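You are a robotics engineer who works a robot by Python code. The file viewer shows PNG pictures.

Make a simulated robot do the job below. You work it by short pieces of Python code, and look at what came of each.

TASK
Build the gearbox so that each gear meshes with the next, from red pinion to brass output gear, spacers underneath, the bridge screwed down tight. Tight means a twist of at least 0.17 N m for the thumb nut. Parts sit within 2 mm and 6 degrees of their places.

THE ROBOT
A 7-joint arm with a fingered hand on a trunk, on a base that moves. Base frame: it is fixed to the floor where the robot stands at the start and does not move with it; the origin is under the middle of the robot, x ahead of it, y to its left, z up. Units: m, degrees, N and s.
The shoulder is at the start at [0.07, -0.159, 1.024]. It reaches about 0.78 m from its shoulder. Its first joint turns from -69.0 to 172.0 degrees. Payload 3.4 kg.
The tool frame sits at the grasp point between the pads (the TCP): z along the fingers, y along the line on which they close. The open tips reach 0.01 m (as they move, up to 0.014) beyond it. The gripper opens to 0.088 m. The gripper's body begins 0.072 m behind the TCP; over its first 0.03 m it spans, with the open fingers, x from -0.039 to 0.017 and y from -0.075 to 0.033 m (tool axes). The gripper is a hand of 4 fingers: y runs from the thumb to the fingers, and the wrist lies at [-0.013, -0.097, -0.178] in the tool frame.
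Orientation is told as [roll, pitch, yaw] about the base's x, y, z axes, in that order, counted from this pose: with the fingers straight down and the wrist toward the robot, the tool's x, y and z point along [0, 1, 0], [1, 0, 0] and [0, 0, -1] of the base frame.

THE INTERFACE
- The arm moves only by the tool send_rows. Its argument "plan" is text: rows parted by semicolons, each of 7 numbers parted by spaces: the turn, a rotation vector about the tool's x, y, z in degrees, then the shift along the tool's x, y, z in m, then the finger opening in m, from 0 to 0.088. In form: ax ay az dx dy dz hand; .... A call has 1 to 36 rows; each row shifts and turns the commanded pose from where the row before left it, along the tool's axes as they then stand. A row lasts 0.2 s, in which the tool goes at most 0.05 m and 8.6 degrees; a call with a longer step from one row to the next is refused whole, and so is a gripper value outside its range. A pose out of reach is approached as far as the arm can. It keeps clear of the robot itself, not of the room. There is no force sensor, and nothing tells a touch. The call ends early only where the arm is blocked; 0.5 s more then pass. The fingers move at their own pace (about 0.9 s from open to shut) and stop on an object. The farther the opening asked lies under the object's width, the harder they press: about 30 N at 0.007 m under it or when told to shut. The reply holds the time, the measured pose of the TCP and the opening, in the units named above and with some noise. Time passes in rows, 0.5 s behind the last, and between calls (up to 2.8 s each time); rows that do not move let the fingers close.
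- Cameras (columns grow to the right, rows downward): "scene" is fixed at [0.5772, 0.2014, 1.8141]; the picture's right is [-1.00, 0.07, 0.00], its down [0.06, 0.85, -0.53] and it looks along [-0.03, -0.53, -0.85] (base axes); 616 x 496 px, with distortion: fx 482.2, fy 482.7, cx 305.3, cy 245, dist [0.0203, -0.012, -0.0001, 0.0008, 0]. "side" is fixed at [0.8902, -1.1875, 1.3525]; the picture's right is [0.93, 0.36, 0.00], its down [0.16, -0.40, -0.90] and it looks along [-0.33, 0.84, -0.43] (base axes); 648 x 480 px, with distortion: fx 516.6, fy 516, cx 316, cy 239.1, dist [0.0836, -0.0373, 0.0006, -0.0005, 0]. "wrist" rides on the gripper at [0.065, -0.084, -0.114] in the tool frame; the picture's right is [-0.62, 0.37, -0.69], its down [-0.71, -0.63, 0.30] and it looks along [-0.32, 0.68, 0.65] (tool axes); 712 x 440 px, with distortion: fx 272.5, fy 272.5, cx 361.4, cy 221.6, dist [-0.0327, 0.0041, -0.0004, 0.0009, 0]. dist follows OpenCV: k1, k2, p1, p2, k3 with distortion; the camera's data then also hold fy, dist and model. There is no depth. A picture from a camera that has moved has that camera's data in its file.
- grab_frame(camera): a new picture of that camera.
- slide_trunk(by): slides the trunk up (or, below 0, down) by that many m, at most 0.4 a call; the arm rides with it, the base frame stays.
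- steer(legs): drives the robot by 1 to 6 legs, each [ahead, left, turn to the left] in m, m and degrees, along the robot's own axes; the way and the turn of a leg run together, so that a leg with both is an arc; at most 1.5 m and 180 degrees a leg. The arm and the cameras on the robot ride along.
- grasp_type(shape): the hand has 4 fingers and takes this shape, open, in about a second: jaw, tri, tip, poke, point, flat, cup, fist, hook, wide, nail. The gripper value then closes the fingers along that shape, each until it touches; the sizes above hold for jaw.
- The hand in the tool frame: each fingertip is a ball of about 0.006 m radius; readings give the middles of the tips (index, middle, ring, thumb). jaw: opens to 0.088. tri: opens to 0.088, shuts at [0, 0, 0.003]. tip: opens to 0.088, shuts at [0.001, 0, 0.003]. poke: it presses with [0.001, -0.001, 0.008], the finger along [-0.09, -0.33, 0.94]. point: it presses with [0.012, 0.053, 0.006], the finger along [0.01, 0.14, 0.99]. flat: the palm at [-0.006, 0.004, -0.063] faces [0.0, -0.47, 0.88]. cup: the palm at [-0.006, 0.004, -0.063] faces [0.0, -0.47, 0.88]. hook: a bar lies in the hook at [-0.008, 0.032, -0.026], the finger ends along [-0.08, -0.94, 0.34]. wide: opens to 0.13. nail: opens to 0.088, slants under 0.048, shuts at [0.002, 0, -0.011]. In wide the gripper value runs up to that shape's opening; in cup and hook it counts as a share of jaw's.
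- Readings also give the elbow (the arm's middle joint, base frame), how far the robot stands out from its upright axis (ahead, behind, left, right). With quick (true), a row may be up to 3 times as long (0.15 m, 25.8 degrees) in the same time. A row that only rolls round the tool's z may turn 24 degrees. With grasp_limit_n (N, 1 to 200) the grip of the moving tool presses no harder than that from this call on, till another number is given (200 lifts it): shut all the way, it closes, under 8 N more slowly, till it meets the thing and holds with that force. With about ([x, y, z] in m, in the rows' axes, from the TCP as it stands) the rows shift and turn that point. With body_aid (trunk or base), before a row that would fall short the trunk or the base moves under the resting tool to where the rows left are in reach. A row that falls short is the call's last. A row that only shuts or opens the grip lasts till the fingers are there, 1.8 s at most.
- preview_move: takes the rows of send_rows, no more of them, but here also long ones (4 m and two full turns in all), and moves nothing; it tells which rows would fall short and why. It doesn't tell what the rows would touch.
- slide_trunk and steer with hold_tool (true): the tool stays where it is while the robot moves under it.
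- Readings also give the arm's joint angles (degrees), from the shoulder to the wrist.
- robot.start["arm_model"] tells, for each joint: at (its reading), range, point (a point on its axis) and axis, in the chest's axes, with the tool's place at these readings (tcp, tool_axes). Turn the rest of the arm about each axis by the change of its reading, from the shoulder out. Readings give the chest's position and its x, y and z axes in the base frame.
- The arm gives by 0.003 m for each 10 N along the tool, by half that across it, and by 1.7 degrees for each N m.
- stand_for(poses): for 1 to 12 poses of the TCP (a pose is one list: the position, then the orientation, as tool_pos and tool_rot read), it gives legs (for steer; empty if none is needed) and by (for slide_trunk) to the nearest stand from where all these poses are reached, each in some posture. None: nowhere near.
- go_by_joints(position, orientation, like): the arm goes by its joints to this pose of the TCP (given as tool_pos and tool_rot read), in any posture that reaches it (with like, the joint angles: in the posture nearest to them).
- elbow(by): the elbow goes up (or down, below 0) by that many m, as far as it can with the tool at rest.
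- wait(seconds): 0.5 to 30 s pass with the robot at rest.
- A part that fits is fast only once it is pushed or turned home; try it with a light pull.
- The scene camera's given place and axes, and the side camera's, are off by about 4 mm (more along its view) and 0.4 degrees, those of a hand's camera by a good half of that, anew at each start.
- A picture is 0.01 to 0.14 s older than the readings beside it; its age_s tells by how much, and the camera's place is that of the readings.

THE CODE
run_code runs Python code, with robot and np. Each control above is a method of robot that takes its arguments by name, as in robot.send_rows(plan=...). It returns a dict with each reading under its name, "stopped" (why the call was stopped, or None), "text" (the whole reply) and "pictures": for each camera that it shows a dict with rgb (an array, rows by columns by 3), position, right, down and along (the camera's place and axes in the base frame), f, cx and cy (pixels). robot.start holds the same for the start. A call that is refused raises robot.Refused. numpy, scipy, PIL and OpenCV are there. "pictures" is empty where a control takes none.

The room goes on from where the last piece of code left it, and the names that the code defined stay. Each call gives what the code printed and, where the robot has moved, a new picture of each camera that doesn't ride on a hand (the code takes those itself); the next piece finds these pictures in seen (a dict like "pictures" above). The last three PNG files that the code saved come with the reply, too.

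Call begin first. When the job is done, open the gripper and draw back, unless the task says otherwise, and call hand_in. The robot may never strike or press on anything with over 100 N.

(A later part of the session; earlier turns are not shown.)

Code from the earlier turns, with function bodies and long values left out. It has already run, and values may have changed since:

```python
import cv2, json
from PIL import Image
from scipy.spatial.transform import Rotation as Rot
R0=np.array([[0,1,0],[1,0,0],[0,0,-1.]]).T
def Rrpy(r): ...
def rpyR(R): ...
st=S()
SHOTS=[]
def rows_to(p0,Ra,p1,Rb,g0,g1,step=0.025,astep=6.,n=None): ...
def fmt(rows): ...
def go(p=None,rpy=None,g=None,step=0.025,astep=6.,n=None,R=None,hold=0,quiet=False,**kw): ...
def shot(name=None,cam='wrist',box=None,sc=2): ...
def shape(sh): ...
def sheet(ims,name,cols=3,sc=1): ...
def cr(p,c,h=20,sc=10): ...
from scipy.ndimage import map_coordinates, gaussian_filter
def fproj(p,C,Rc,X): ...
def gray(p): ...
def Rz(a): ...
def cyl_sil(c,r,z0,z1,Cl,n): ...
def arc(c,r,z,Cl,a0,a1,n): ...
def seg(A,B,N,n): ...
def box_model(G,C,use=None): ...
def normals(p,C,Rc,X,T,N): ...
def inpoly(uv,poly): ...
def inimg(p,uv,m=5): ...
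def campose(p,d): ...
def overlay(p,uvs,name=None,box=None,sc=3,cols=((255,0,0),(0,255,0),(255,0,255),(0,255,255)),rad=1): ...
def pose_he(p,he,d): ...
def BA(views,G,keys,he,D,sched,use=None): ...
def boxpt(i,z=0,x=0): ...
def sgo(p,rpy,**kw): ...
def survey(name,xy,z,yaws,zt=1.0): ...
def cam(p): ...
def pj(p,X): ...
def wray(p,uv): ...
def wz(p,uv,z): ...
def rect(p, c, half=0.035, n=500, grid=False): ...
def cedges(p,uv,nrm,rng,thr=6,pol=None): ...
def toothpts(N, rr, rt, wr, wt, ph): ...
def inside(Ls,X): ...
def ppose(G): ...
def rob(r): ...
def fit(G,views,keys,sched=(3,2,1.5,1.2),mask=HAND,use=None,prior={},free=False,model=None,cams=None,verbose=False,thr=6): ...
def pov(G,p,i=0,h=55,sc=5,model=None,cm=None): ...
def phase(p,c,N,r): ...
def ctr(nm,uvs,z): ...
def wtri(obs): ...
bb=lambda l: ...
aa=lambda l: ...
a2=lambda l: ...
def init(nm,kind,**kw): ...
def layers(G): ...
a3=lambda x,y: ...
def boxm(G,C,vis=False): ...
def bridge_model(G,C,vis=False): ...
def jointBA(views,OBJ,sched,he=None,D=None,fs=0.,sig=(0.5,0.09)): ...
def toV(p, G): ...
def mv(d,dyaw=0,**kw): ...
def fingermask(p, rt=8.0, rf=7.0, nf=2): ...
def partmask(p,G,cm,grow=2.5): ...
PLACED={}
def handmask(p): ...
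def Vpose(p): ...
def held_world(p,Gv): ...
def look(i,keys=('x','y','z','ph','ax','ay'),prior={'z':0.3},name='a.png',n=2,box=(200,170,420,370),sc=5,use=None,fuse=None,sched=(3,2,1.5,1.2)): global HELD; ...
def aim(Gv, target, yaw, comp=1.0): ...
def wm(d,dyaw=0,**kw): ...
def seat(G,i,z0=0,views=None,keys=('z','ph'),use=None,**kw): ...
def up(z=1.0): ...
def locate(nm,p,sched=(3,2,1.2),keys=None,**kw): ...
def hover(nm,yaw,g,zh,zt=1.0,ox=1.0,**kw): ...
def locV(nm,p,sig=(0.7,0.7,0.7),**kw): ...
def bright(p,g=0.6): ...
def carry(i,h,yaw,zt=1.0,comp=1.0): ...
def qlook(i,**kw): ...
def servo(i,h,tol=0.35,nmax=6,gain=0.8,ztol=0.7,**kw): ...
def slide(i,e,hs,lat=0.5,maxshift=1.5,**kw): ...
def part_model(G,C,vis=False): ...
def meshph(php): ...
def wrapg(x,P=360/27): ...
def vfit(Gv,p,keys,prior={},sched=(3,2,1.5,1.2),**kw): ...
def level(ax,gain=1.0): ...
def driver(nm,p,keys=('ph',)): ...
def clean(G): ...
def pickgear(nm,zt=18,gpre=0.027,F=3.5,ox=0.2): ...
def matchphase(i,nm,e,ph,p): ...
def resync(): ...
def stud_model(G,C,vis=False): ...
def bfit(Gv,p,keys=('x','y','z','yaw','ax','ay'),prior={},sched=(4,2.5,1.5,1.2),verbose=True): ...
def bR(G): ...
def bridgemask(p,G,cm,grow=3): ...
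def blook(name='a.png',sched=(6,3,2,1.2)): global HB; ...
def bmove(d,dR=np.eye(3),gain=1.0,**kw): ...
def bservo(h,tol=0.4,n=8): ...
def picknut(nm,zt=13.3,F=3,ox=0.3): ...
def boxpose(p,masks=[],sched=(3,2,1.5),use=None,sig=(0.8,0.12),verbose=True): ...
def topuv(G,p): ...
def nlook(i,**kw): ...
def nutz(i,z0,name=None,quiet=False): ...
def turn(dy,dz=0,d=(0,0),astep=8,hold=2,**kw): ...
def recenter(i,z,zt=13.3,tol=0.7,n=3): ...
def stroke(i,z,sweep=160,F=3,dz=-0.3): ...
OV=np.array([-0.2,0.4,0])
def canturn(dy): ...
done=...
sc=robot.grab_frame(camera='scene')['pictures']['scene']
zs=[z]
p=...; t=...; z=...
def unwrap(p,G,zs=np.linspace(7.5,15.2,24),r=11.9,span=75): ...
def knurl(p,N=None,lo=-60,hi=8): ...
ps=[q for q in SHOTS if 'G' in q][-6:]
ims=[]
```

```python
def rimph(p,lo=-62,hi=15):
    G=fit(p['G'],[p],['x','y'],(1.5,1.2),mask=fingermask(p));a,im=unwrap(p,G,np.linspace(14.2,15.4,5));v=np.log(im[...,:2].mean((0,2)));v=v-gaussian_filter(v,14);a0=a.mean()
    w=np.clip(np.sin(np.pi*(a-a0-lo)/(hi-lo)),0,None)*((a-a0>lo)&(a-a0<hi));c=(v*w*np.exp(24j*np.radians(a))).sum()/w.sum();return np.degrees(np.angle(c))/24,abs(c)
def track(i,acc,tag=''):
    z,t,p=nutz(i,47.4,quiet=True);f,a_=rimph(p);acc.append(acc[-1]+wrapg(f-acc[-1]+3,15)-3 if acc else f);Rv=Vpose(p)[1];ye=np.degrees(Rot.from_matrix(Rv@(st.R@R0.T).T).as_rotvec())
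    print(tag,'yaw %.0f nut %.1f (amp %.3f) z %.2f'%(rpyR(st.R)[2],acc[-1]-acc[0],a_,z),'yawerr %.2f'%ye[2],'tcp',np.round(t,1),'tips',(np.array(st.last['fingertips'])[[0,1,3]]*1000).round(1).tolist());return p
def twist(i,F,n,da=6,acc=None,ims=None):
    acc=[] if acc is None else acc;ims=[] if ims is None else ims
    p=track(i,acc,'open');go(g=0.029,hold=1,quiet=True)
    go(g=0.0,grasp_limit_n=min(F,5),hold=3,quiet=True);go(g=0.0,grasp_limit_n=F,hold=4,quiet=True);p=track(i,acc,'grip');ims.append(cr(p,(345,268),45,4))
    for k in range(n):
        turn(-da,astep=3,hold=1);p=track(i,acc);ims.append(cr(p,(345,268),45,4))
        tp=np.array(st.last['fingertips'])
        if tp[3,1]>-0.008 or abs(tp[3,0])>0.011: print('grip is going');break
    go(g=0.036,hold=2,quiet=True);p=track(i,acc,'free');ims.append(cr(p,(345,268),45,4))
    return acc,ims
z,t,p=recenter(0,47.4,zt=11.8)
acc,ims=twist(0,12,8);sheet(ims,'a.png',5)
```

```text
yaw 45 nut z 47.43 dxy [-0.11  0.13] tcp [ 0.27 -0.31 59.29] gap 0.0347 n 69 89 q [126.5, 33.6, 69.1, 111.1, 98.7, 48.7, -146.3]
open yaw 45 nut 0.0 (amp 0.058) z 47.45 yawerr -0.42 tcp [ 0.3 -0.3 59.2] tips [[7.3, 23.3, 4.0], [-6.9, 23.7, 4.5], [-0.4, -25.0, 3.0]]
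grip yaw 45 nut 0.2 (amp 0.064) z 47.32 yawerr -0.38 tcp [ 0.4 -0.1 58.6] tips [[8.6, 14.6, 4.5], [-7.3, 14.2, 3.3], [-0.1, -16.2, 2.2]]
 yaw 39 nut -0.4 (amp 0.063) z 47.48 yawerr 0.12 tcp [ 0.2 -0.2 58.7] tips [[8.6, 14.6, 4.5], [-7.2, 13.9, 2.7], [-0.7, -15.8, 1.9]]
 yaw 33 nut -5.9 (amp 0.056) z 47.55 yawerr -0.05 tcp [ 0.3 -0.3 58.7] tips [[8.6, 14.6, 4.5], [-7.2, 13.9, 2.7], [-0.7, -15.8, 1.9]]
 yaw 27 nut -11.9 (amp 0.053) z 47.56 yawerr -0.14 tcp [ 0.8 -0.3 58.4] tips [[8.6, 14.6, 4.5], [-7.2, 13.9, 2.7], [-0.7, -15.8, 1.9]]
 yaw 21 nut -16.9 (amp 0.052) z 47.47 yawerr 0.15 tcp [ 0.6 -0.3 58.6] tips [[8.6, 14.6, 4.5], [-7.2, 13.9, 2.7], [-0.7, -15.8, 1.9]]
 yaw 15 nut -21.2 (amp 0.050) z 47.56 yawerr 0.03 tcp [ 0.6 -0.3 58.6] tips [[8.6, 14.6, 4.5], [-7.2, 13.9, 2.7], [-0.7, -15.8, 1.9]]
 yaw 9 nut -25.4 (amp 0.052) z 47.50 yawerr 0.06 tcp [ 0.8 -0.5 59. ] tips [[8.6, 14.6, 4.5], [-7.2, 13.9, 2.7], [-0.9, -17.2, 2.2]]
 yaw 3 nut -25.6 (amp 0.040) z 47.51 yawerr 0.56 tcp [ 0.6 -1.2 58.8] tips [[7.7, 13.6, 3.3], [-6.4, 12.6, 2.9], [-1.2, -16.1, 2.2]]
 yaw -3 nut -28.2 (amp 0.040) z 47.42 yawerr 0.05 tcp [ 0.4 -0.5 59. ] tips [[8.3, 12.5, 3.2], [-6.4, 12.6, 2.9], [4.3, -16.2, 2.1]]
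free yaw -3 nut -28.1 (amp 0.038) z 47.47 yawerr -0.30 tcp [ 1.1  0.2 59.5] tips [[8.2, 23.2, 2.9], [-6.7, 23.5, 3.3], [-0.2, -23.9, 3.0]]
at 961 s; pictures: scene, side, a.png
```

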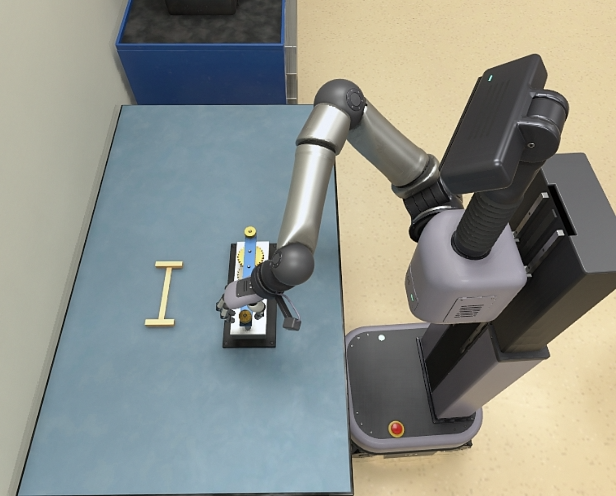

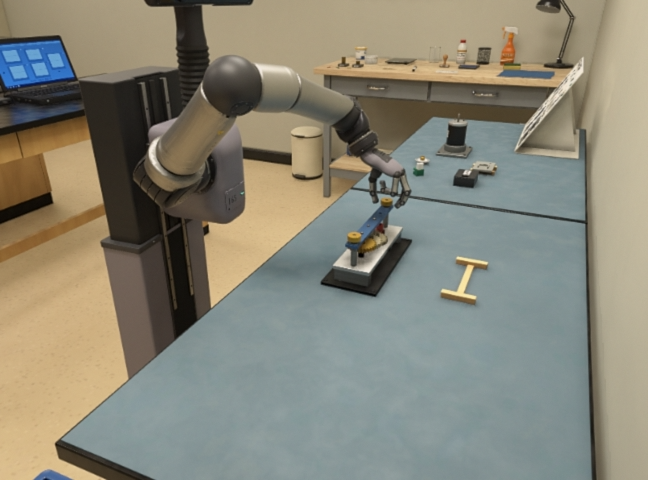

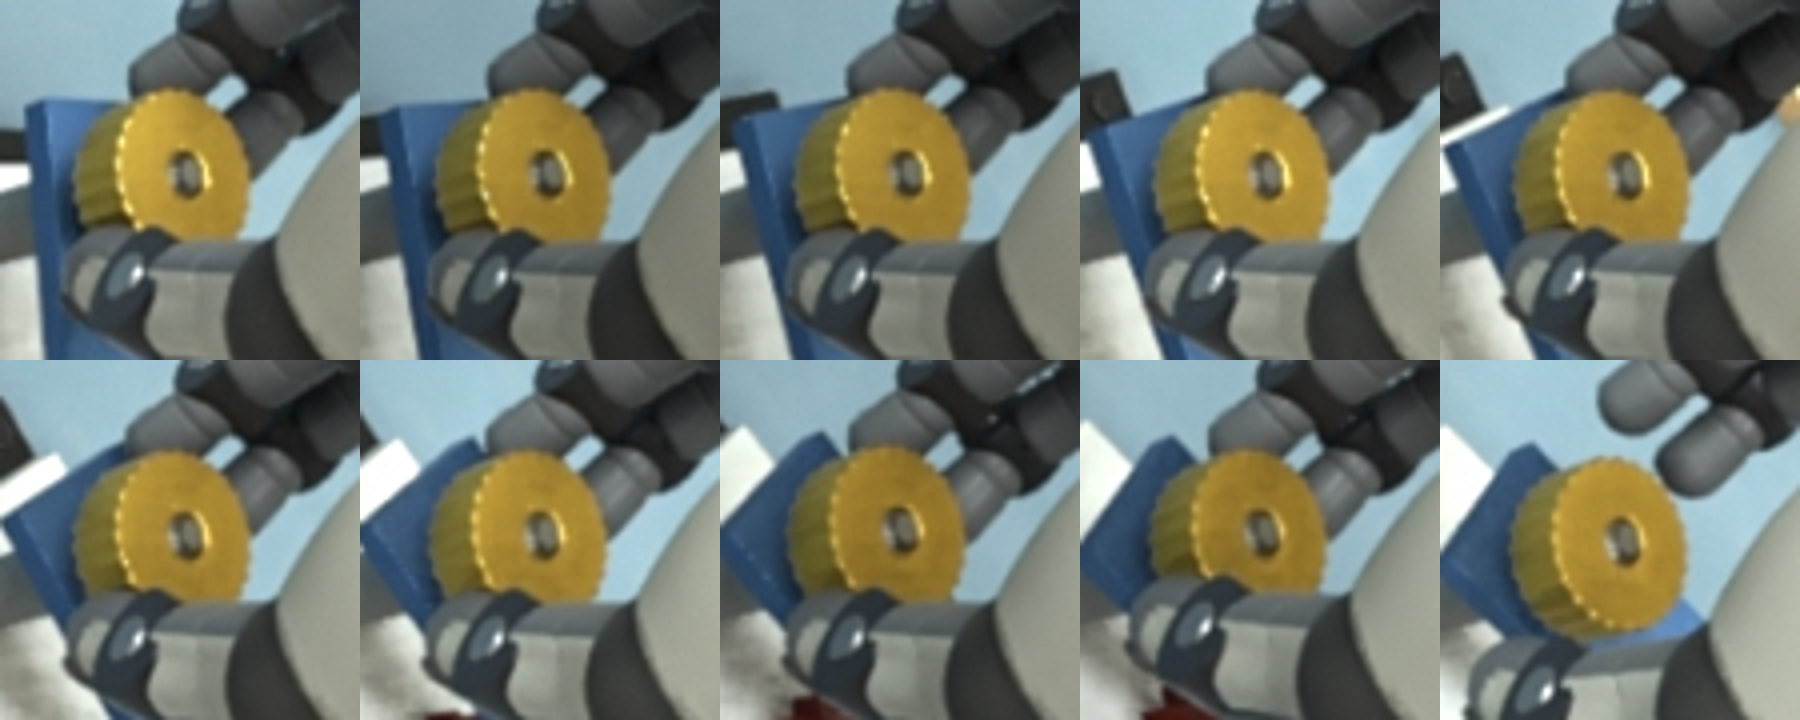

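```python
turn(46)
z,t,p=recenter(0,47.4,zt=11.8)
acc,ims=twist(0,20,8)
sheet(ims,'a.png') if 'sheet' in globals() else None
```

```text
yaw 43 nut z 47.40 dxy [-0.06  0.13] tcp [ 0.45 -0.26 58.7 ] gap 0.0361 n 65 90 q [127.5, 33.1, 68.1, 111.6, 97.7, 48.4, -143.0]
open yaw 43 nut 0.0 (amp 0.062) z 47.43 yawerr -0.50 tcp [ 0.2 -0.3 59. ] tips [[8.2, 23.2, 2.9], [-6.7, 23.5, 3.3], [-0.2, -23.9, 3.0]]
grip yaw 43 nut -0.4 (amp 0.066) z 47.46 yawerr -0.47 tcp [-0.1 -0.2 59.4] tips [[8.4, 13.7, 3.0], [-6.3, 14.2, 3.2], [0.0, -16.4, 2.7]]
 yaw 37 nut -0.3 (amp 0.071) z 47.53 yawerr -0.01 tcp [-0.5  0.4 59.5] tips [[7.7, 12.7, 3.3], [-6.3, 14.2, 3.2], [-1.8, -15.2, 1.2]]
 yaw 31 nut -1.0 (amp 0.059) z 47.41 yawerr 0.17 tcp [ 0.2  0.3 59.3] tips [[7.7, 12.7, 3.3], [-6.3, 14.2, 3.2], [-3.6, -15.8, 2.7]]
 yaw 25 nut -1.2 (amp 0.045) z 47.42 yawerr 0.16 tcp [ 0.1 -1.3 59.8] tips [[7.4, 13.8, 4.0], [-9.4, 12.4, 3.7], [-3.1, -15.4, 2.5]]
 yaw 19 nut -6.2 (amp 0.046) z 47.43 yawerr 0.20 tcp [ 0.2 -1.3 59.5] tips [[7.4, 13.8, 4.0], [-9.4, 12.4, 3.7], [-3.1, -15.4, 2.5]]
 yaw 13 nut -12.9 (amp 0.039) z 47.29 yawerr 0.30 tcp [ 0.  -1.2 59.7] tips [[7.4, 13.8, 4.0], [-8.2, 11.3, 3.3], [-3.1, -15.4, 2.5]]
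 yaw 7 nut -14.9 (amp 0.041) z 47.12 yawerr 0.18 tcp [ 0.1 -0.6 59.7] tips [[7.3, 13.1, 3.3], [-7.2, 12.5, 3.0], [3.9, -15.9, 2.6]]
 yaw 1 nut -14.8 (amp 0.044) z 47.40 yawerr 0.33 tcp [-0.3  0.4 59.8] tips [[8.3, 13.4, 2.4], [-7.6, 14.0, 4.1], [1.6, -15.4, 1.8]]
 yaw -5 nut -14.5 (amp 0.040) z 47.53 yawerr 0.22 tcp [-0.2  1.7 60.2] tips [[7.1, 12.7, 3.5], [-8.6, 13.8, 3.0], [-1.7, -15.9, 1.7]]
free yaw -5 nut -14.5 (amp 0.045) z 47.53 yawerr -0.28 tcp [ 0.1  0.3 60. ] tips [[7.4, 23.8, 3.2], [-7.7, 24.4, 4.3], [-0.7, -25.4, 2.2]]
at 978 s; pictures: scene, side, a.png
```

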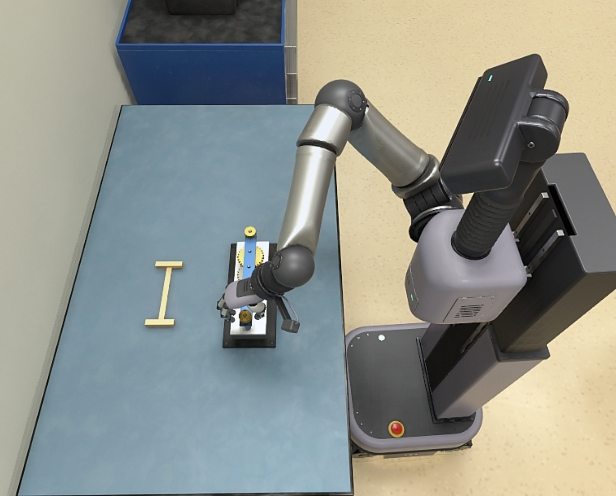

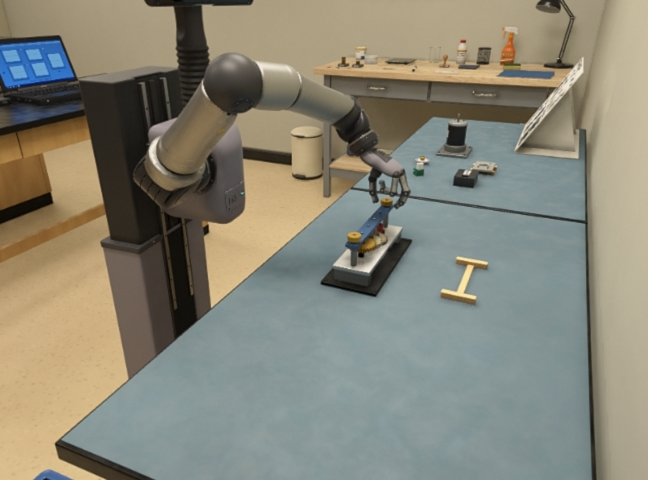

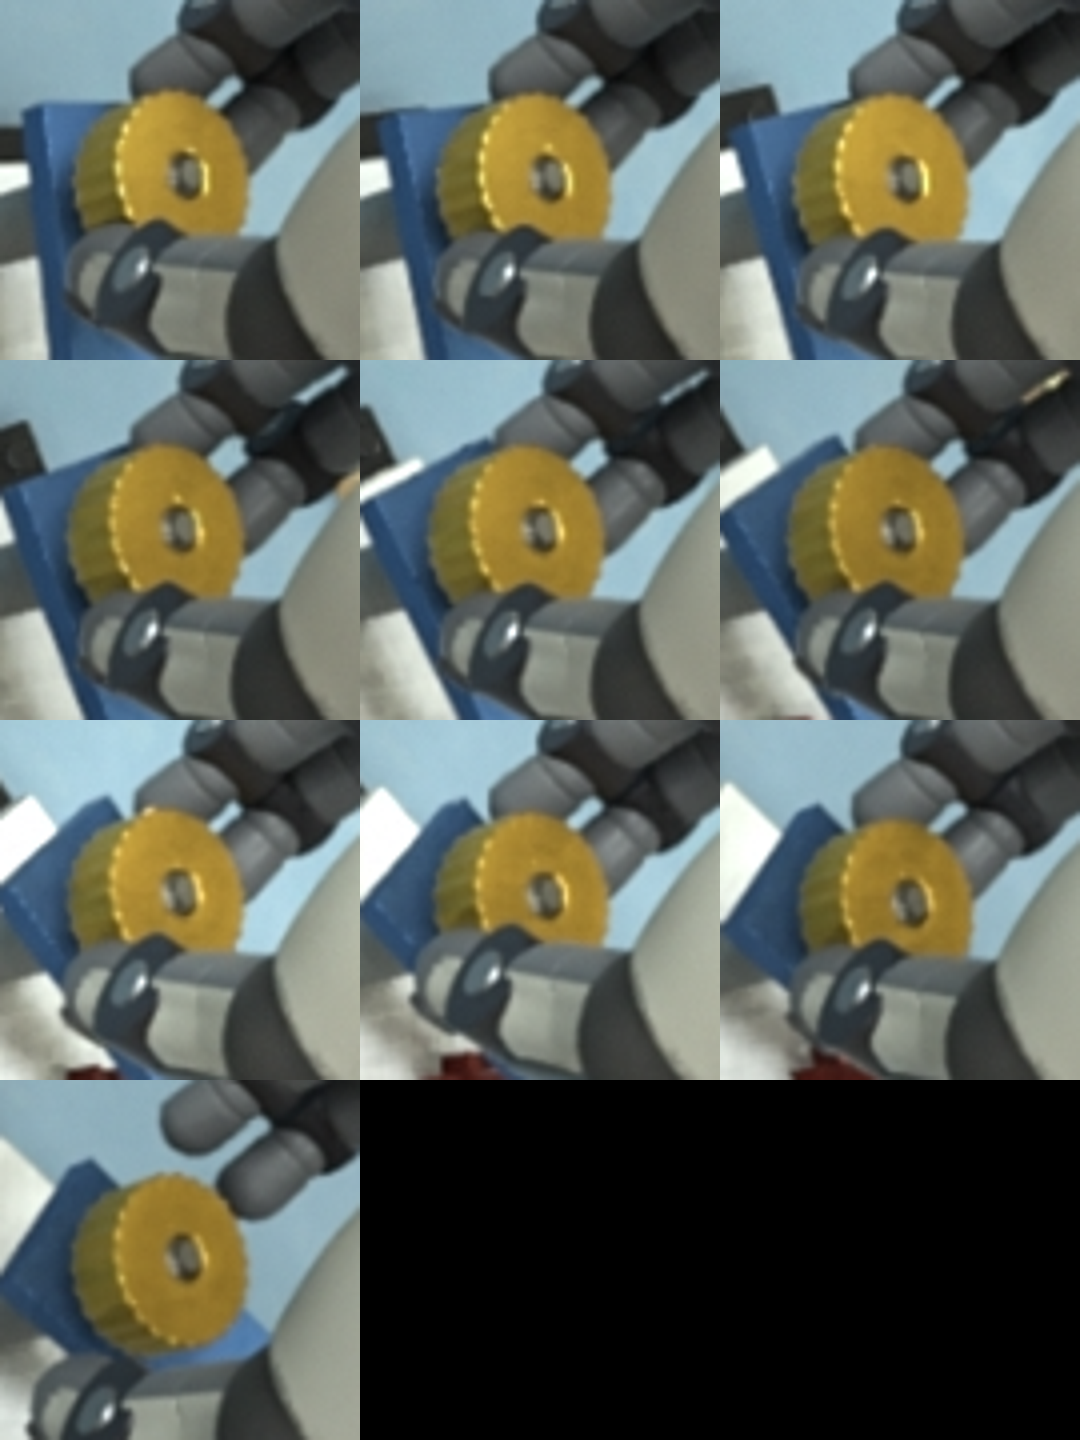

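```python
turn(48)
z,t,p=recenter(0,47.4,zt=11.8)
acc,ims=twist(0,27,8)
sheet(ims,'a.png')
```

```text
yaw 43 nut z 47.41 dxy [-0.1   0.13] tcp [ 0.1  -0.35 59.08] gap 0.0363 n 73 92 q [127.7, 33.1, 67.8, 111.6, 98.0, 48.2, -143.5]
open yaw 43 nut 0.0 (amp 0.062) z 47.40 yawerr -0.24 tcp [ 0.1 -0.3 59. ] tips [[7.4, 23.8, 3.2], [-7.7, 24.4, 4.3], [-0.7, -25.4, 2.2]]
grip yaw 43 nut 1.0 (amp 0.069) z 47.45 yawerr -0.45 tcp [ 1.  -1.7 58.5] tips [[8.8, 14.1, 2.4], [-5.5, 12.5, 3.8], [1.9, -15.0, 1.6]]
 yaw 37 nut 1.2 (amp 0.054) z 47.57 yawerr -0.19 tcp [ 0.7 -1.1 58.5] tips [[8.7, 13.4, 3.0], [-5.5, 12.5, 3.8], [0.0, -14.9, 1.4]]
 yaw 31 nut 0.9 (amp 0.059) z 47.31 yawerr -0.13 tcp [-0.5 -1.5 58.2] tips [[9.1, 13.1, 2.9], [-10.3, 11.4, 1.3], [-1.0, -14.5, 2.6]]
 yaw 25 nut 0.1 (amp 0.053) z 47.34 yawerr -0.10 tcp [-0.4 -1.9 58.4] tips [[10.9, 13.7, 3.5], [-10.3, 11.4, 1.3], [-1.5, -14.8, 1.7]]
 yaw 19 nut -1.7 (amp 0.060) z 47.35 yawerr -0.45 tcp [ 1.4 -4.4 58.4] tips [[9.1, 13.5, 3.7], [-7.1, 8.5, 1.2], [0.8, -15.1, 1.2]]
 yaw 13 nut -1.4 (amp 0.048) z 47.45 yawerr -0.51 tcp [ 1.  -6.2 58.3] tips [[1.3, 13.4, 3.3], [-8.3, 6.2, 0.6], [0.0, -13.9, 1.7]]
 yaw 7 nut -1.2 (amp 0.053) z 47.41 yawerr -0.33 tcp [ 0.4 -6.1 58.3] tips [[4.2, 15.1, 2.8], [-7.5, 7.6, 0.8], [-1.0, -13.6, 1.5]]
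 yaw 1 nut -1.2 (amp 0.049) z 47.25 yawerr -0.48 tcp [ 0.5 -5.7 58. ] tips [[4.6, 15.4, 3.4], [-7.5, 7.6, 0.8], [-1.8, -13.1, 1.1]]
 yaw -5 nut -0.5 (amp 0.047) z 47.37 yawerr -0.41 tcp [-0.3 -5.1 58.3] tips [[5.8, 15.2, 3.1], [-7.5, 7.6, 0.8], [-3.7, -11.7, 1.3]]
free yaw -5 nut 0.1 (amp 0.045) z 47.60 yawerr -0.36 tcp [ 0.2  1.2 58.7] tips [[7.6, 24.6, 2.6], [-7.9, 24.7, 2.7], [-1.1, -25.3, 3.0]]
at 995 s; pictures: scene, side, a.png
```

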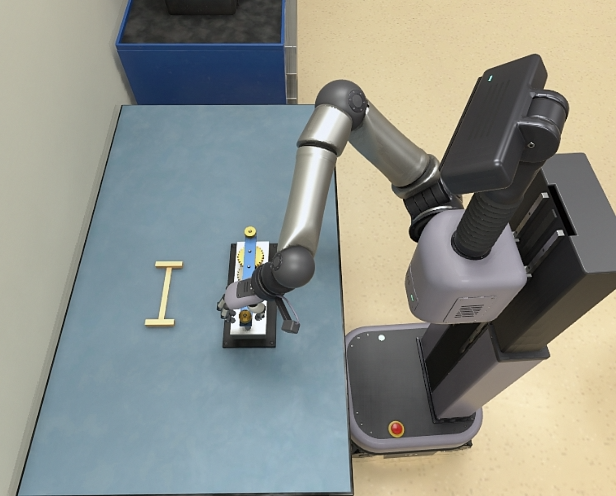

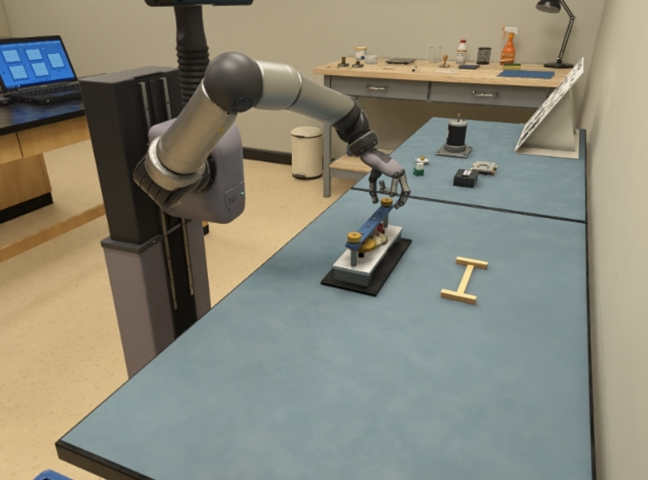

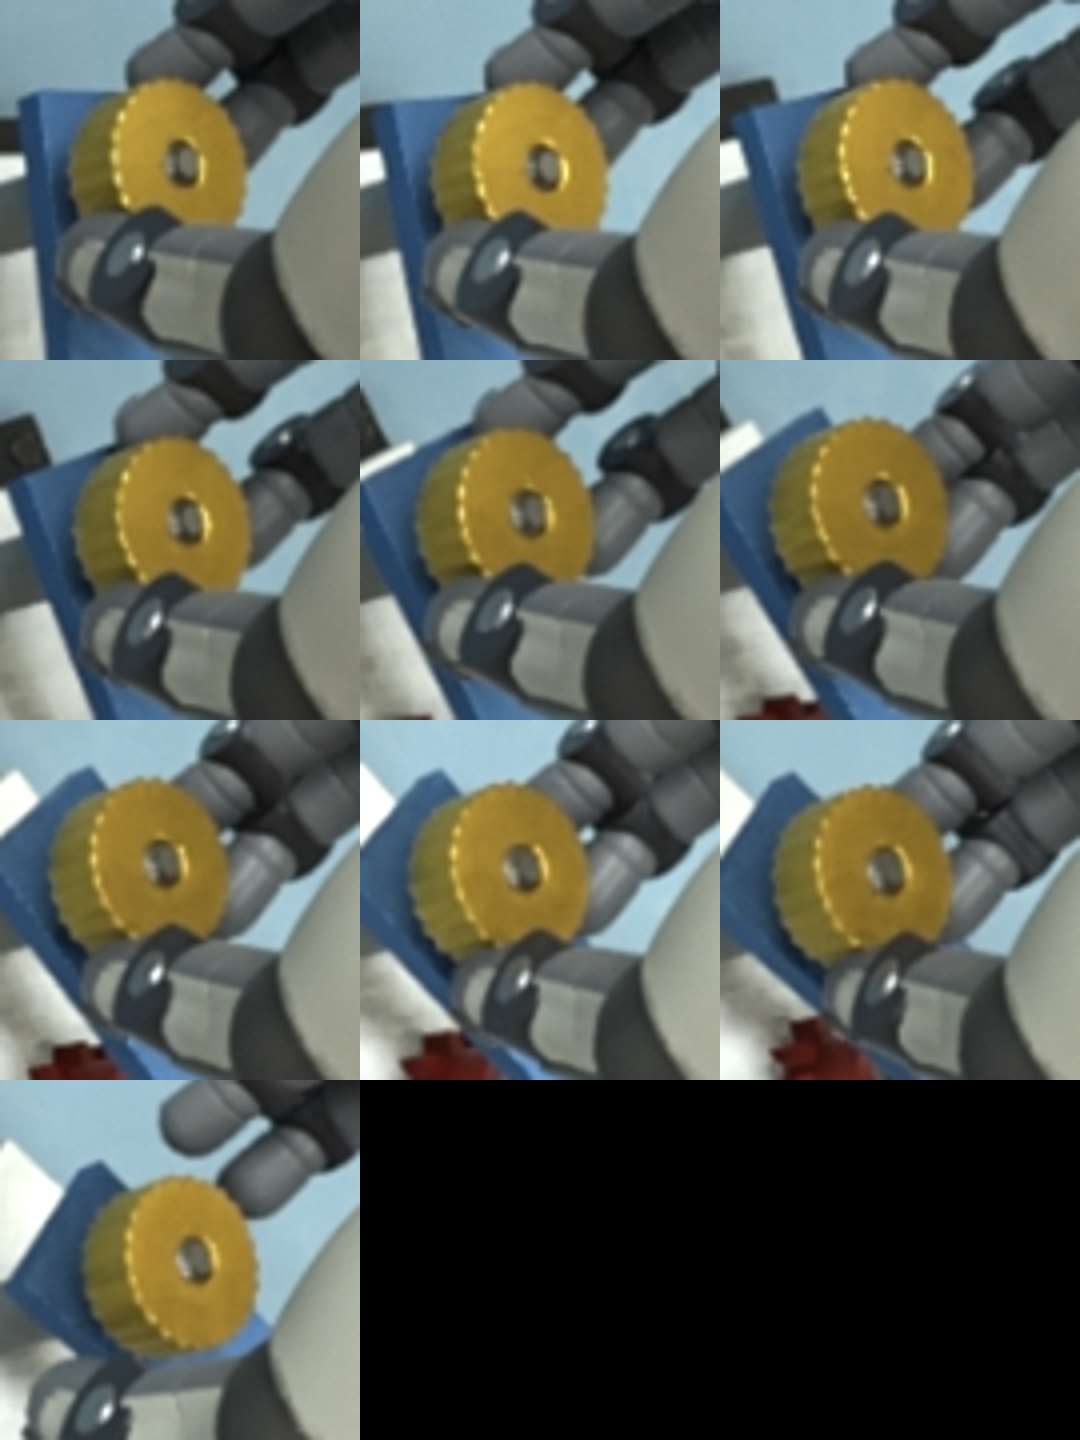

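```python
def yawavg(i,n=4):
    ys=[];rs=[];fs=[];ts=[]
    for k in range(n):
        z,t,p=nutz(i,47.4,quiet=True);Rv=Vpose(p)[1];ye=np.degrees(Rot.from_matrix(Rv@(st.R@R0.T).T).as_rotvec())
        ys.append(ye);ts.append(t);fs.append(rimph(p)[0])
        r=robot.wait(seconds=0.5);st.last=r
        rs.append(np.degrees(Rot.from_matrix(Rrpy(r['tool_rot'])@st.R.T).as_rotvec()))
    ys=np.array(ys);rs=np.array(rs)
    print('yaw %.0f cam'%rpyR(st.R)[2],ys.mean(0).round(2),'sd %.2f'%ys[:,2].std(),'read',rs.mean(0).round(2),'sd %.2f'%rs[:,2].std(),'knurl',np.round(fs,1),'tcp',np.mean(ts,0).round(1),'tips',(np.array(st.last['fingertips'])[[0,1,3]]*1000).round(1).tolist())
    return ys[:,2].mean(),rs[:,2].mean()
turn(48)
z,t,p=recenter(0,47.4,zt=12.2)
turn(-3,astep=3)
yawavg(0,3)
go(g=0.029,hold=1,quiet=True);go(g=0.0,grasp_limit_n=5,hold=3,quiet=True);go(g=0.0,grasp_limit_n=20,hold=4,quiet=True)
yawavg(0,3)
for k in range(4):
    turn(-6,astep=3,hold=1);yawavg(0,3)
go(g=0.036,hold=2,quiet=True)
yawavg(0,4)
```

```text
yaw 43 nut z 47.36 dxy [-0.11 -0.02] tcp [ 0.58 -0.39 59.23] gap 0.0361 n 75 92 q [127.9, 33.0, 67.6, 111.5, 98.3, 47.8, -143.8]
yaw 40 cam [ 0.38 -0.16 -0.09] sd 0.01 read [ 0.27 -0.17 -0.1 ] sd 0.00 knurl [3.8 3.7 3.7] tcp [ 0.4  0.4 58.3] tips [[7.6, 24.6, 2.6], [-7.9, 24.7, 2.7], [-1.1, -25.3, 3.0]]
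yaw 40 cam [ 0.39 -0.13 -0.18] sd 0.00 read [ 0.35 -0.1  -0.2 ] sd 0.00 knurl [3.3 3.9 3.8] tcp [-0.1 -0.5 58.4] tips [[8.4, 13.7, 3.1], [-8.9, 13.0, 2.8], [-0.3, -15.6, 1.1]]
yaw 34 cam [ 0.53 -0.2  -0.23] sd 0.05 read [ 0.33 -0.14 -0.23] sd 0.05 knurl [3.8 3.7 4.6] tcp [-0.4  0.1 58.6] tips [[6.8, 13.8, 2.9], [-7.2, 12.9, 2.8], [-0.3, -14.6, 2.5]]
yaw 28 cam [ 0.35 -0.19  0.17] sd 0.06 read [ 0.27 -0.08  0.23] sd 0.05 knurl [3.6 3.9 3.7] tcp [-0.1  0.4 58.6] tips [[6.7, 13.4, 3.4], [-8.8, 12.5, 3.0], [-1.5, -16.3, 1.7]]
yaw 22 cam [ 0.47 -0.1   0.4 ] sd 0.05 read [0.41 0.06 0.43] sd 0.05 knurl [0.1 0.  0.8] tcp [-0.4  0.7 58.5] tips [[6.7, 13.4, 3.4], [-7.8, 13.6, 2.9], [-1.3, -14.1, 2.1]]
yaw 16 cam [ 0.21 -0.2   0.15] sd 0.10 read [ 0.25 -0.14  0.1 ] sd 0.00 knurl [-4.  -5.3 -5.5] tcp [-0.1  0.2 58.5] tips [[7.3, 14.4, 3.0], [-7.8, 13.6, 2.9], [0.1, -14.6, 1.6]]
yaw 16 cam [ 0.3  -0.17 -0.29] sd 0.00 read [ 0.34 -0.11 -0.3 ] sd 0.00 knurl [-5.4 -5.5 -5.6 -5.7] tcp [ 0.5  0.2 58.3] tips [[6.8, 24.2, 2.8], [-6.8, 24.0, 4.3], [-0.5, -25.2, 3.7]]
at 1017 s; pictures: scene, side
```

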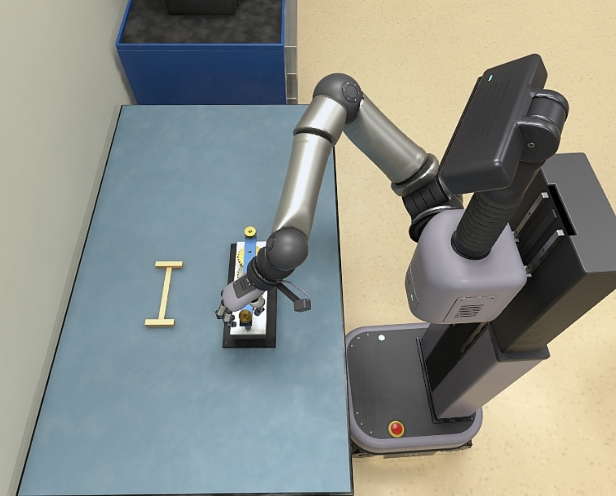

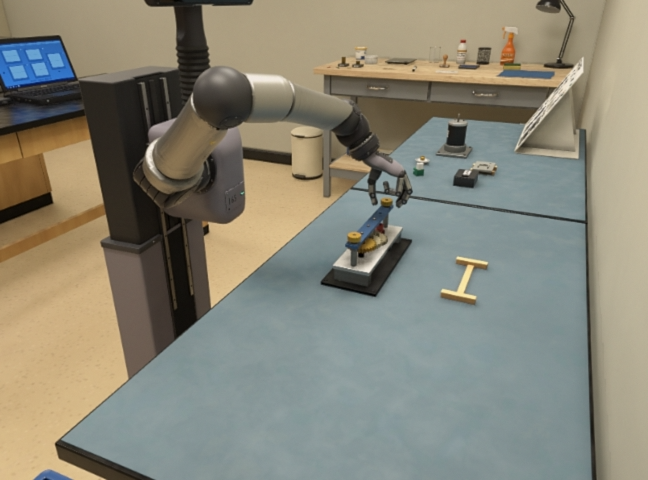

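```python
def mtwist(i,F,n,zt=12.2,back=None,z=47.4):
    if back: turn(back)
    recenter(i,z,zt=zt)
    turn(-3,astep=3)
    yawavg(i,1)
    go(g=0.029,hold=1,quiet=True);go(g=0.0,grasp_limit_n=5,hold=3,quiet=True);go(g=0.0,grasp_limit_n=F,hold=4,quiet=True)
    yawavg(i,1)
    for k in range(n):
        turn(-6,astep=3,hold=1);yawavg(i,1)
        tp=np.array(st.last['fingertips'])
        if tp[1,1]<0.0095 or tp[3,1]>-0.010: print('grip is going');break
    go(g=0.036,hold=2,quiet=True)
    yawavg(i,2)
mtwist(0,21,7,back=27)
```

```text
yaw 43 nut z 47.35 dxy [-0.09  0.06] tcp [ 0.48  0.1  59.24] gap 0.0356 n 69 91 q [128.2, 32.8, 67.3, 111.5, 98.4, 47.7, -143.6]
yaw 40 cam [ 0.24 -0.19 -0.14] sd 0.00 read [ 0.06 -0.08 -0.2 ] sd 0.00 knurl [-5.7] tcp [ 0.8  0.5 58.6] tips [[6.8, 24.2, 2.8], [-6.8, 24.0, 4.3], [-0.5, -25.2, 3.7]]
yaw 40 cam [ 0.22 -0.22 -0.17] sd 0.00 read [ 0.13 -0.15 -0.2 ] sd 0.00 knurl [-5.6] tcp [ 0.3 -0.7 58.9] tips [[7.1, 13.7, 3.9], [-8.3, 11.9, 3.0], [0.1, -15.9, 1.3]]
yaw 34 cam [ 0.44 -0.18 -0.01] sd 0.00 read [ 0.39 -0.22 -0.  ] sd 0.00 knurl [-5.6] tcp [ 0.8 -0.6 58.9] tips [[7.1, 13.7, 3.9], [-9.0, 13.1, 2.9], [-1.0, -15.6, 1.8]]
yaw 28 cam [ 0.29 -0.15  0.13] sd 0.00 read [ 0.32 -0.17 -0.  ] sd 0.00 knurl [-6.] tcp [ 0.5 -0.5 58.7] tips [[8.0, 13.2, 2.6], [-7.3, 11.9, 2.9], [-1.7, -15.9, 1.7]]
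yaw 22 cam [ 0.46 -0.09  0.25] sd 0.00 read [0.54 0.   0.2 ] sd 0.00 knurl [-6.2] tcp [ 0.6 -0.3 58.5] tips [[8.6, 12.8, 3.3], [-7.0, 13.5, 3.2], [1.2, -16.2, 1.9]]
yaw 16 cam [ 0.22 -0.09  0.5 ] sd 0.00 read [ 0.25 -0.14  0.2 ] sd 0.00 knurl [-5.9] tcp [ 0.1  0.2 58.9] tips [[9.4, 13.0, 3.0], [-7.0, 13.5, 3.2], [-1.4, -16.1, 1.7]]
yaw 10 cam [ 0.34 -0.14  0.31] sd 0.00 read [ 0.43 -0.13  0.1 ] sd 0.00 knurl [6.6] tcp [ 0.1  0.9 59.2] tips [[8.1, 12.0, 3.4], [-7.3, 13.1, 3.5], [-1.5, -15.9, 1.9]]
yaw 4 cam [ 0.25 -0.2  -0.18] sd 0.00 read [ 0.33 -0.38 -0.5 ] sd 0.00 knurl [2.7] tcp [ 5.9  2.9 58. ] tips [[7.3, 6.4, 2.0], [-4.9, 6.6, 2.7], [12.3, 4.8, -3.3]]
grip is going
yaw 4 cam [ 0.14 -0.16 -0.2 ] sd 0.02 read [ 0.21 -0.09 -0.2 ] sd 0.00 knurl [1.7 1.8] tcp [ 0.4  0.7 59.8] tips [[8.3, 24.1, 3.3], [-7.4, 23.9, 3.4], [0.1, -24.5, 2.4]]
at 1037 s; pictures: scene, side
```

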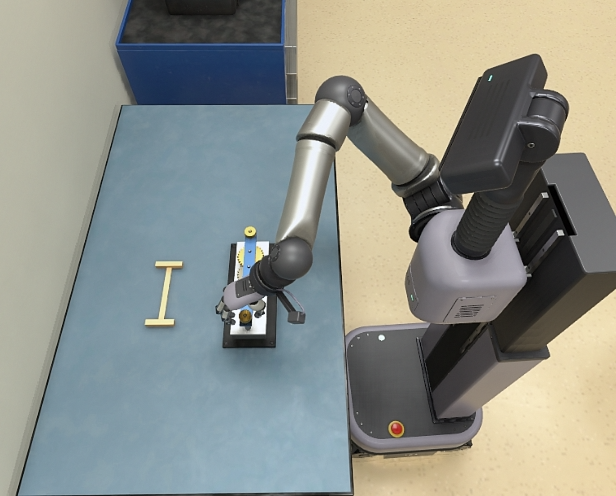

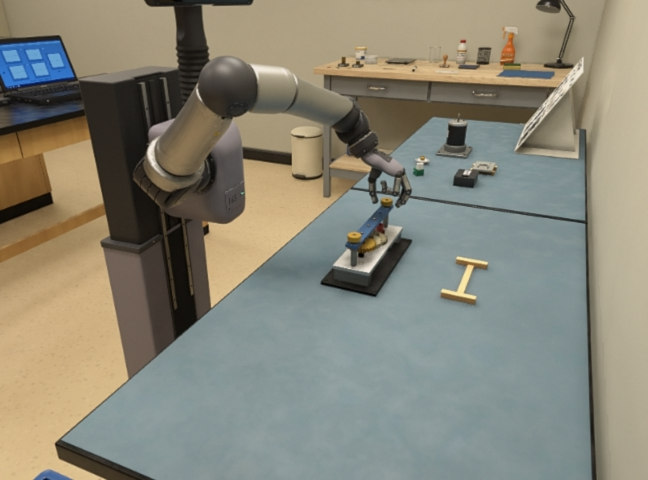

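```python
z,t,p=nutz(0,47.4)
PLACED['nutB']=clean(p['G']);nutA_G=PLACED.pop('nutA')
up(1.005)
tgt=boxpt(5,115)
sgo(tgt,[0,0,20],quiet=False,step=0.025)
sgo(boxpt(5,80),[0,0,20],quiet=True,step=0.012)
z,t,p=nutz(5,47.5,name='a.png')
shot('b.png')
```

```text
yaw 4 nut z 47.46 dxy [0.09 0.22] tcp [ 0.63  0.83 59.67] gap 0.0367 n 62 112 q [137.7, 20.2, 61.7, 112.4, 90.8, 61.2, -93.8]
 t 1040.1 pos [0.6508, -0.3705, 1.0058] rot [0.3, -0.3, 19.7] gap 0.0367 err mm [0.5 0.3 0.8] q [145.2, 64.3, 60.0, 120.4, 99.0, 65.7, -144.7] 
  yaw 20 nut z 47.59 dxy [0.05 0.33] tcp [ 0.8   0.6  81.24] gap 0.0367 n 63 187 q [142.7, 65.9, 57.1, 124.1, 93.5, 62.1, -142.0]
at 1041 s; pictures: scene, side, a.png, b.png
```

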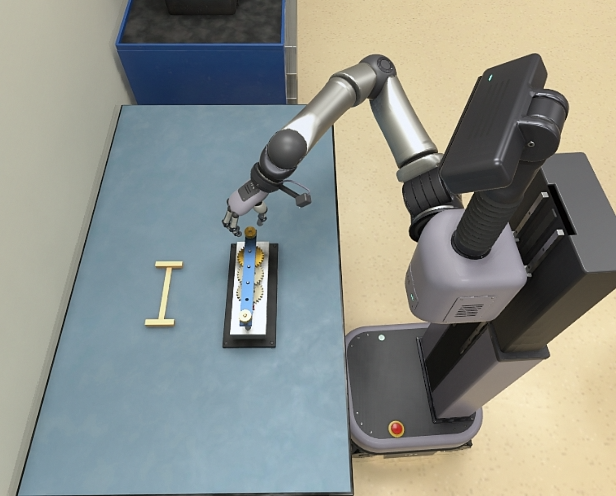

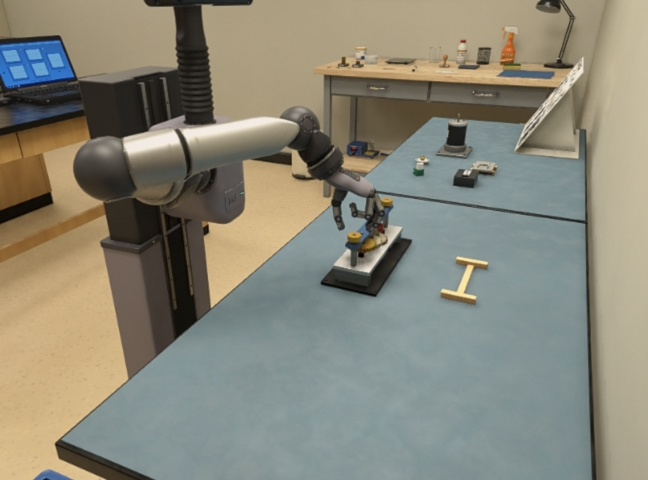

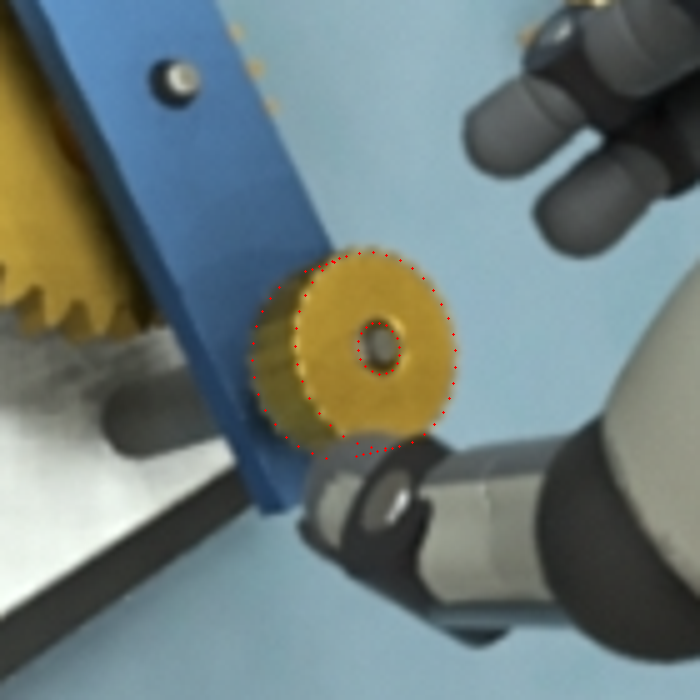

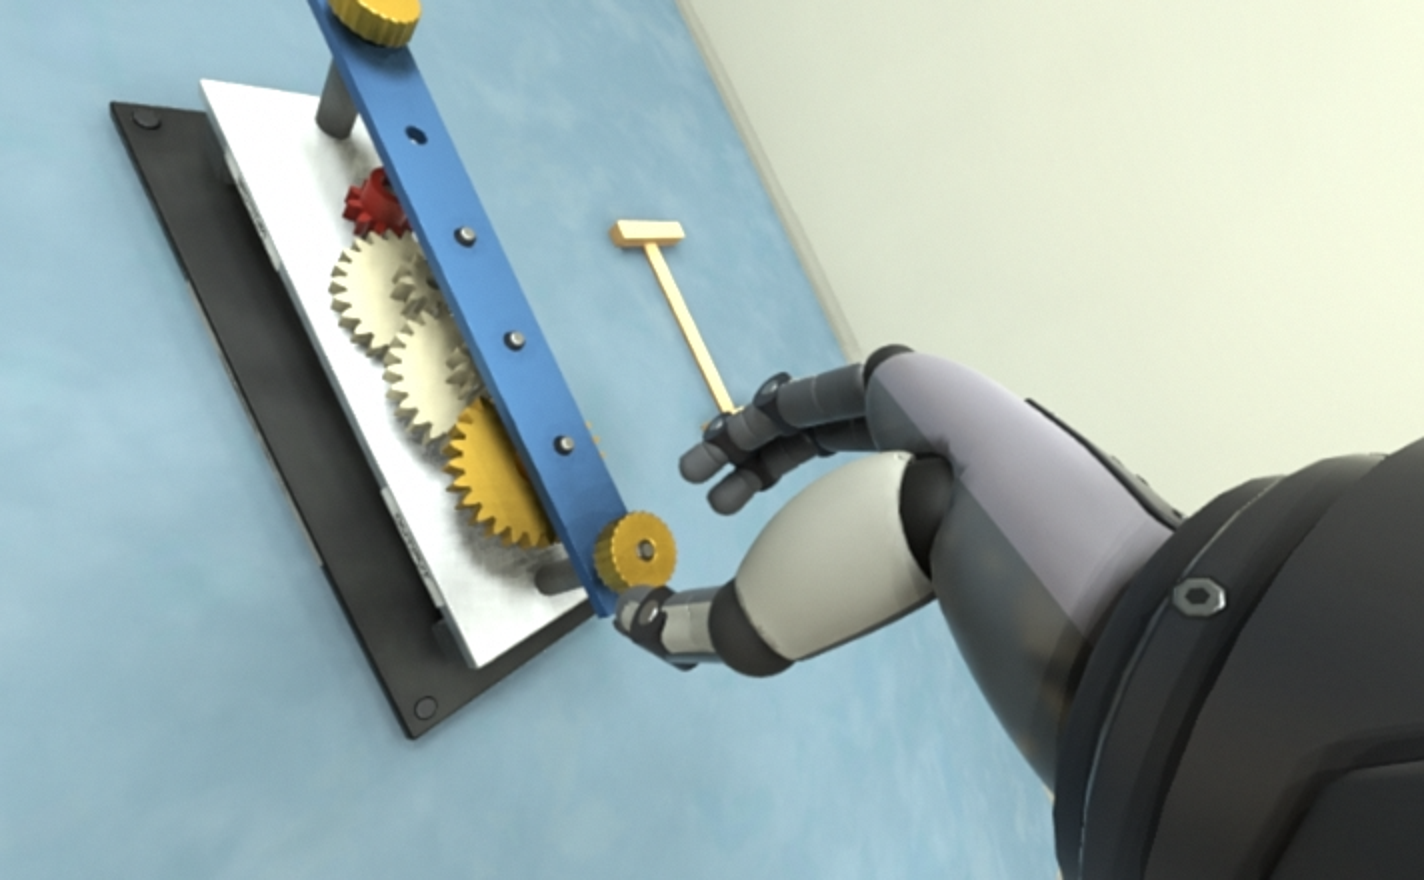

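```python
go(st.p+[-0.0005,-0.0005,-0.018],step=0.005,hold=1,quiet=True)
z,t,p=recenter(5,47.5,zt=12.2)
acc,ims=twist(5,12,10)
sheet(ims,'a.png')
```

```text
yaw 20 nut z 47.44 dxy [0.12 0.39] tcp [ 0.42 -0.35 59.82] gap 0.0367 n 66 184 q [141.1, 67.1, 55.2, 126.0, 90.0, 60.0, -140.6]
open yaw 20 nut 0.0 (amp 0.058) z 47.45 yawerr -0.25 tcp [ 0.4 -0.4 59.9] tips [[8.3, 24.1, 3.3], [-7.4, 23.9, 3.4], [0.1, -24.5, 2.4]]
grip yaw 20 nut 0.6 (amp 0.037) z 47.12 yawerr -0.36 tcp [ 0.6 -0.6 59.5] tips [[8.9, 13.6, 4.1], [-8.1, 13.2, 2.9], [-0.2, -15.8, 3.2]]
 yaw 14 nut 0.2 (amp 0.058) z 47.49 yawerr 0.10 tcp [ 0.3  0.  59.6] tips [[8.9, 13.6, 4.1], [-8.3, 12.8, 4.2], [-0.8, -16.6, 1.8]]
 yaw 8 nut -0.3 (amp 0.056) z 47.60 yawerr 0.23 tcp [ 0.4 -0.5 59.9] tips [[8.9, 13.6, 4.1], [-6.9, 12.7, 3.1], [-0.8, -16.6, 1.8]]
 yaw 2 nut -6.6 (amp 0.059) z 47.51 yawerr 0.30 tcp [ 0.1 -0.9 59.8] tips [[8.9, 13.6, 4.1], [-6.9, 12.7, 3.1], [-0.8, -16.6, 1.8]]
 yaw -4 nut -12.1 (amp 0.061) z 47.48 yawerr -0.05 tcp [-0.1 -0.9 59.8] tips [[8.9, 13.6, 4.1], [-6.9, 12.7, 3.1], [-0.8, -16.6, 1.8]]
 yaw -10 nut -18.2 (amp 0.041) z 47.25 yawerr 0.24 tcp [ 0.5 -0.6 59.7] tips [[7.8, 13.5, 4.0], [-6.9, 12.7, 3.1], [-0.4, -17.3, 1.2]]
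 yaw -16 nut -22.9 (amp 0.044) z 47.38 yawerr 0.29 tcp [ 0.7 -0.5 60. ] tips [[7.8, 13.5, 4.0], [-6.9, 12.1, 2.2], [-0.4, -17.3, 1.2]]
 yaw -22 nut -26.6 (amp 0.038) z 47.34 yawerr 0.21 tcp [ 0.5 -0.2 60.2] tips [[8.8, 12.3, 4.0], [-6.7, 13.8, 2.8], [-0.4, -17.3, 1.2]]
 yaw -28 nut -31.1 (amp 0.038) z 47.50 yawerr 0.16 tcp [ 0.6 -0.5 59.8] tips [[8.8, 12.3, 4.0], [-6.7, 13.8, 2.8], [-0.4, -17.3, 1.2]]
 yaw -34 nut -35.4 (amp 0.043) z 47.57 yawerr 0.23 tcp [ 0.8 -0.2 60.2] tips [[8.8, 12.3, 4.0], [-6.7, 13.8, 2.8], [-0.4, -17.3, 1.2]]
 yaw -40 nut -39.6 (amp 0.035) z 47.61 yawerr 0.35 tcp [ 1.   0.2 60.6] tips [[9.3, 11.7, 3.0], [-6.7, 13.8, 2.8], [-0.6, -17.3, 3.5]]
free yaw -40 nut -39.3 (amp 0.031) z 47.48 yawerr -0.34 tcp [ 1.1 -0.7 61.1] tips [[6.6, 24.0, 3.1], [-7.0, 24.2, 4.4], [-0.2, -24.5, 3.4]]
at 1059 s; pictures: scene, side, a.png
```

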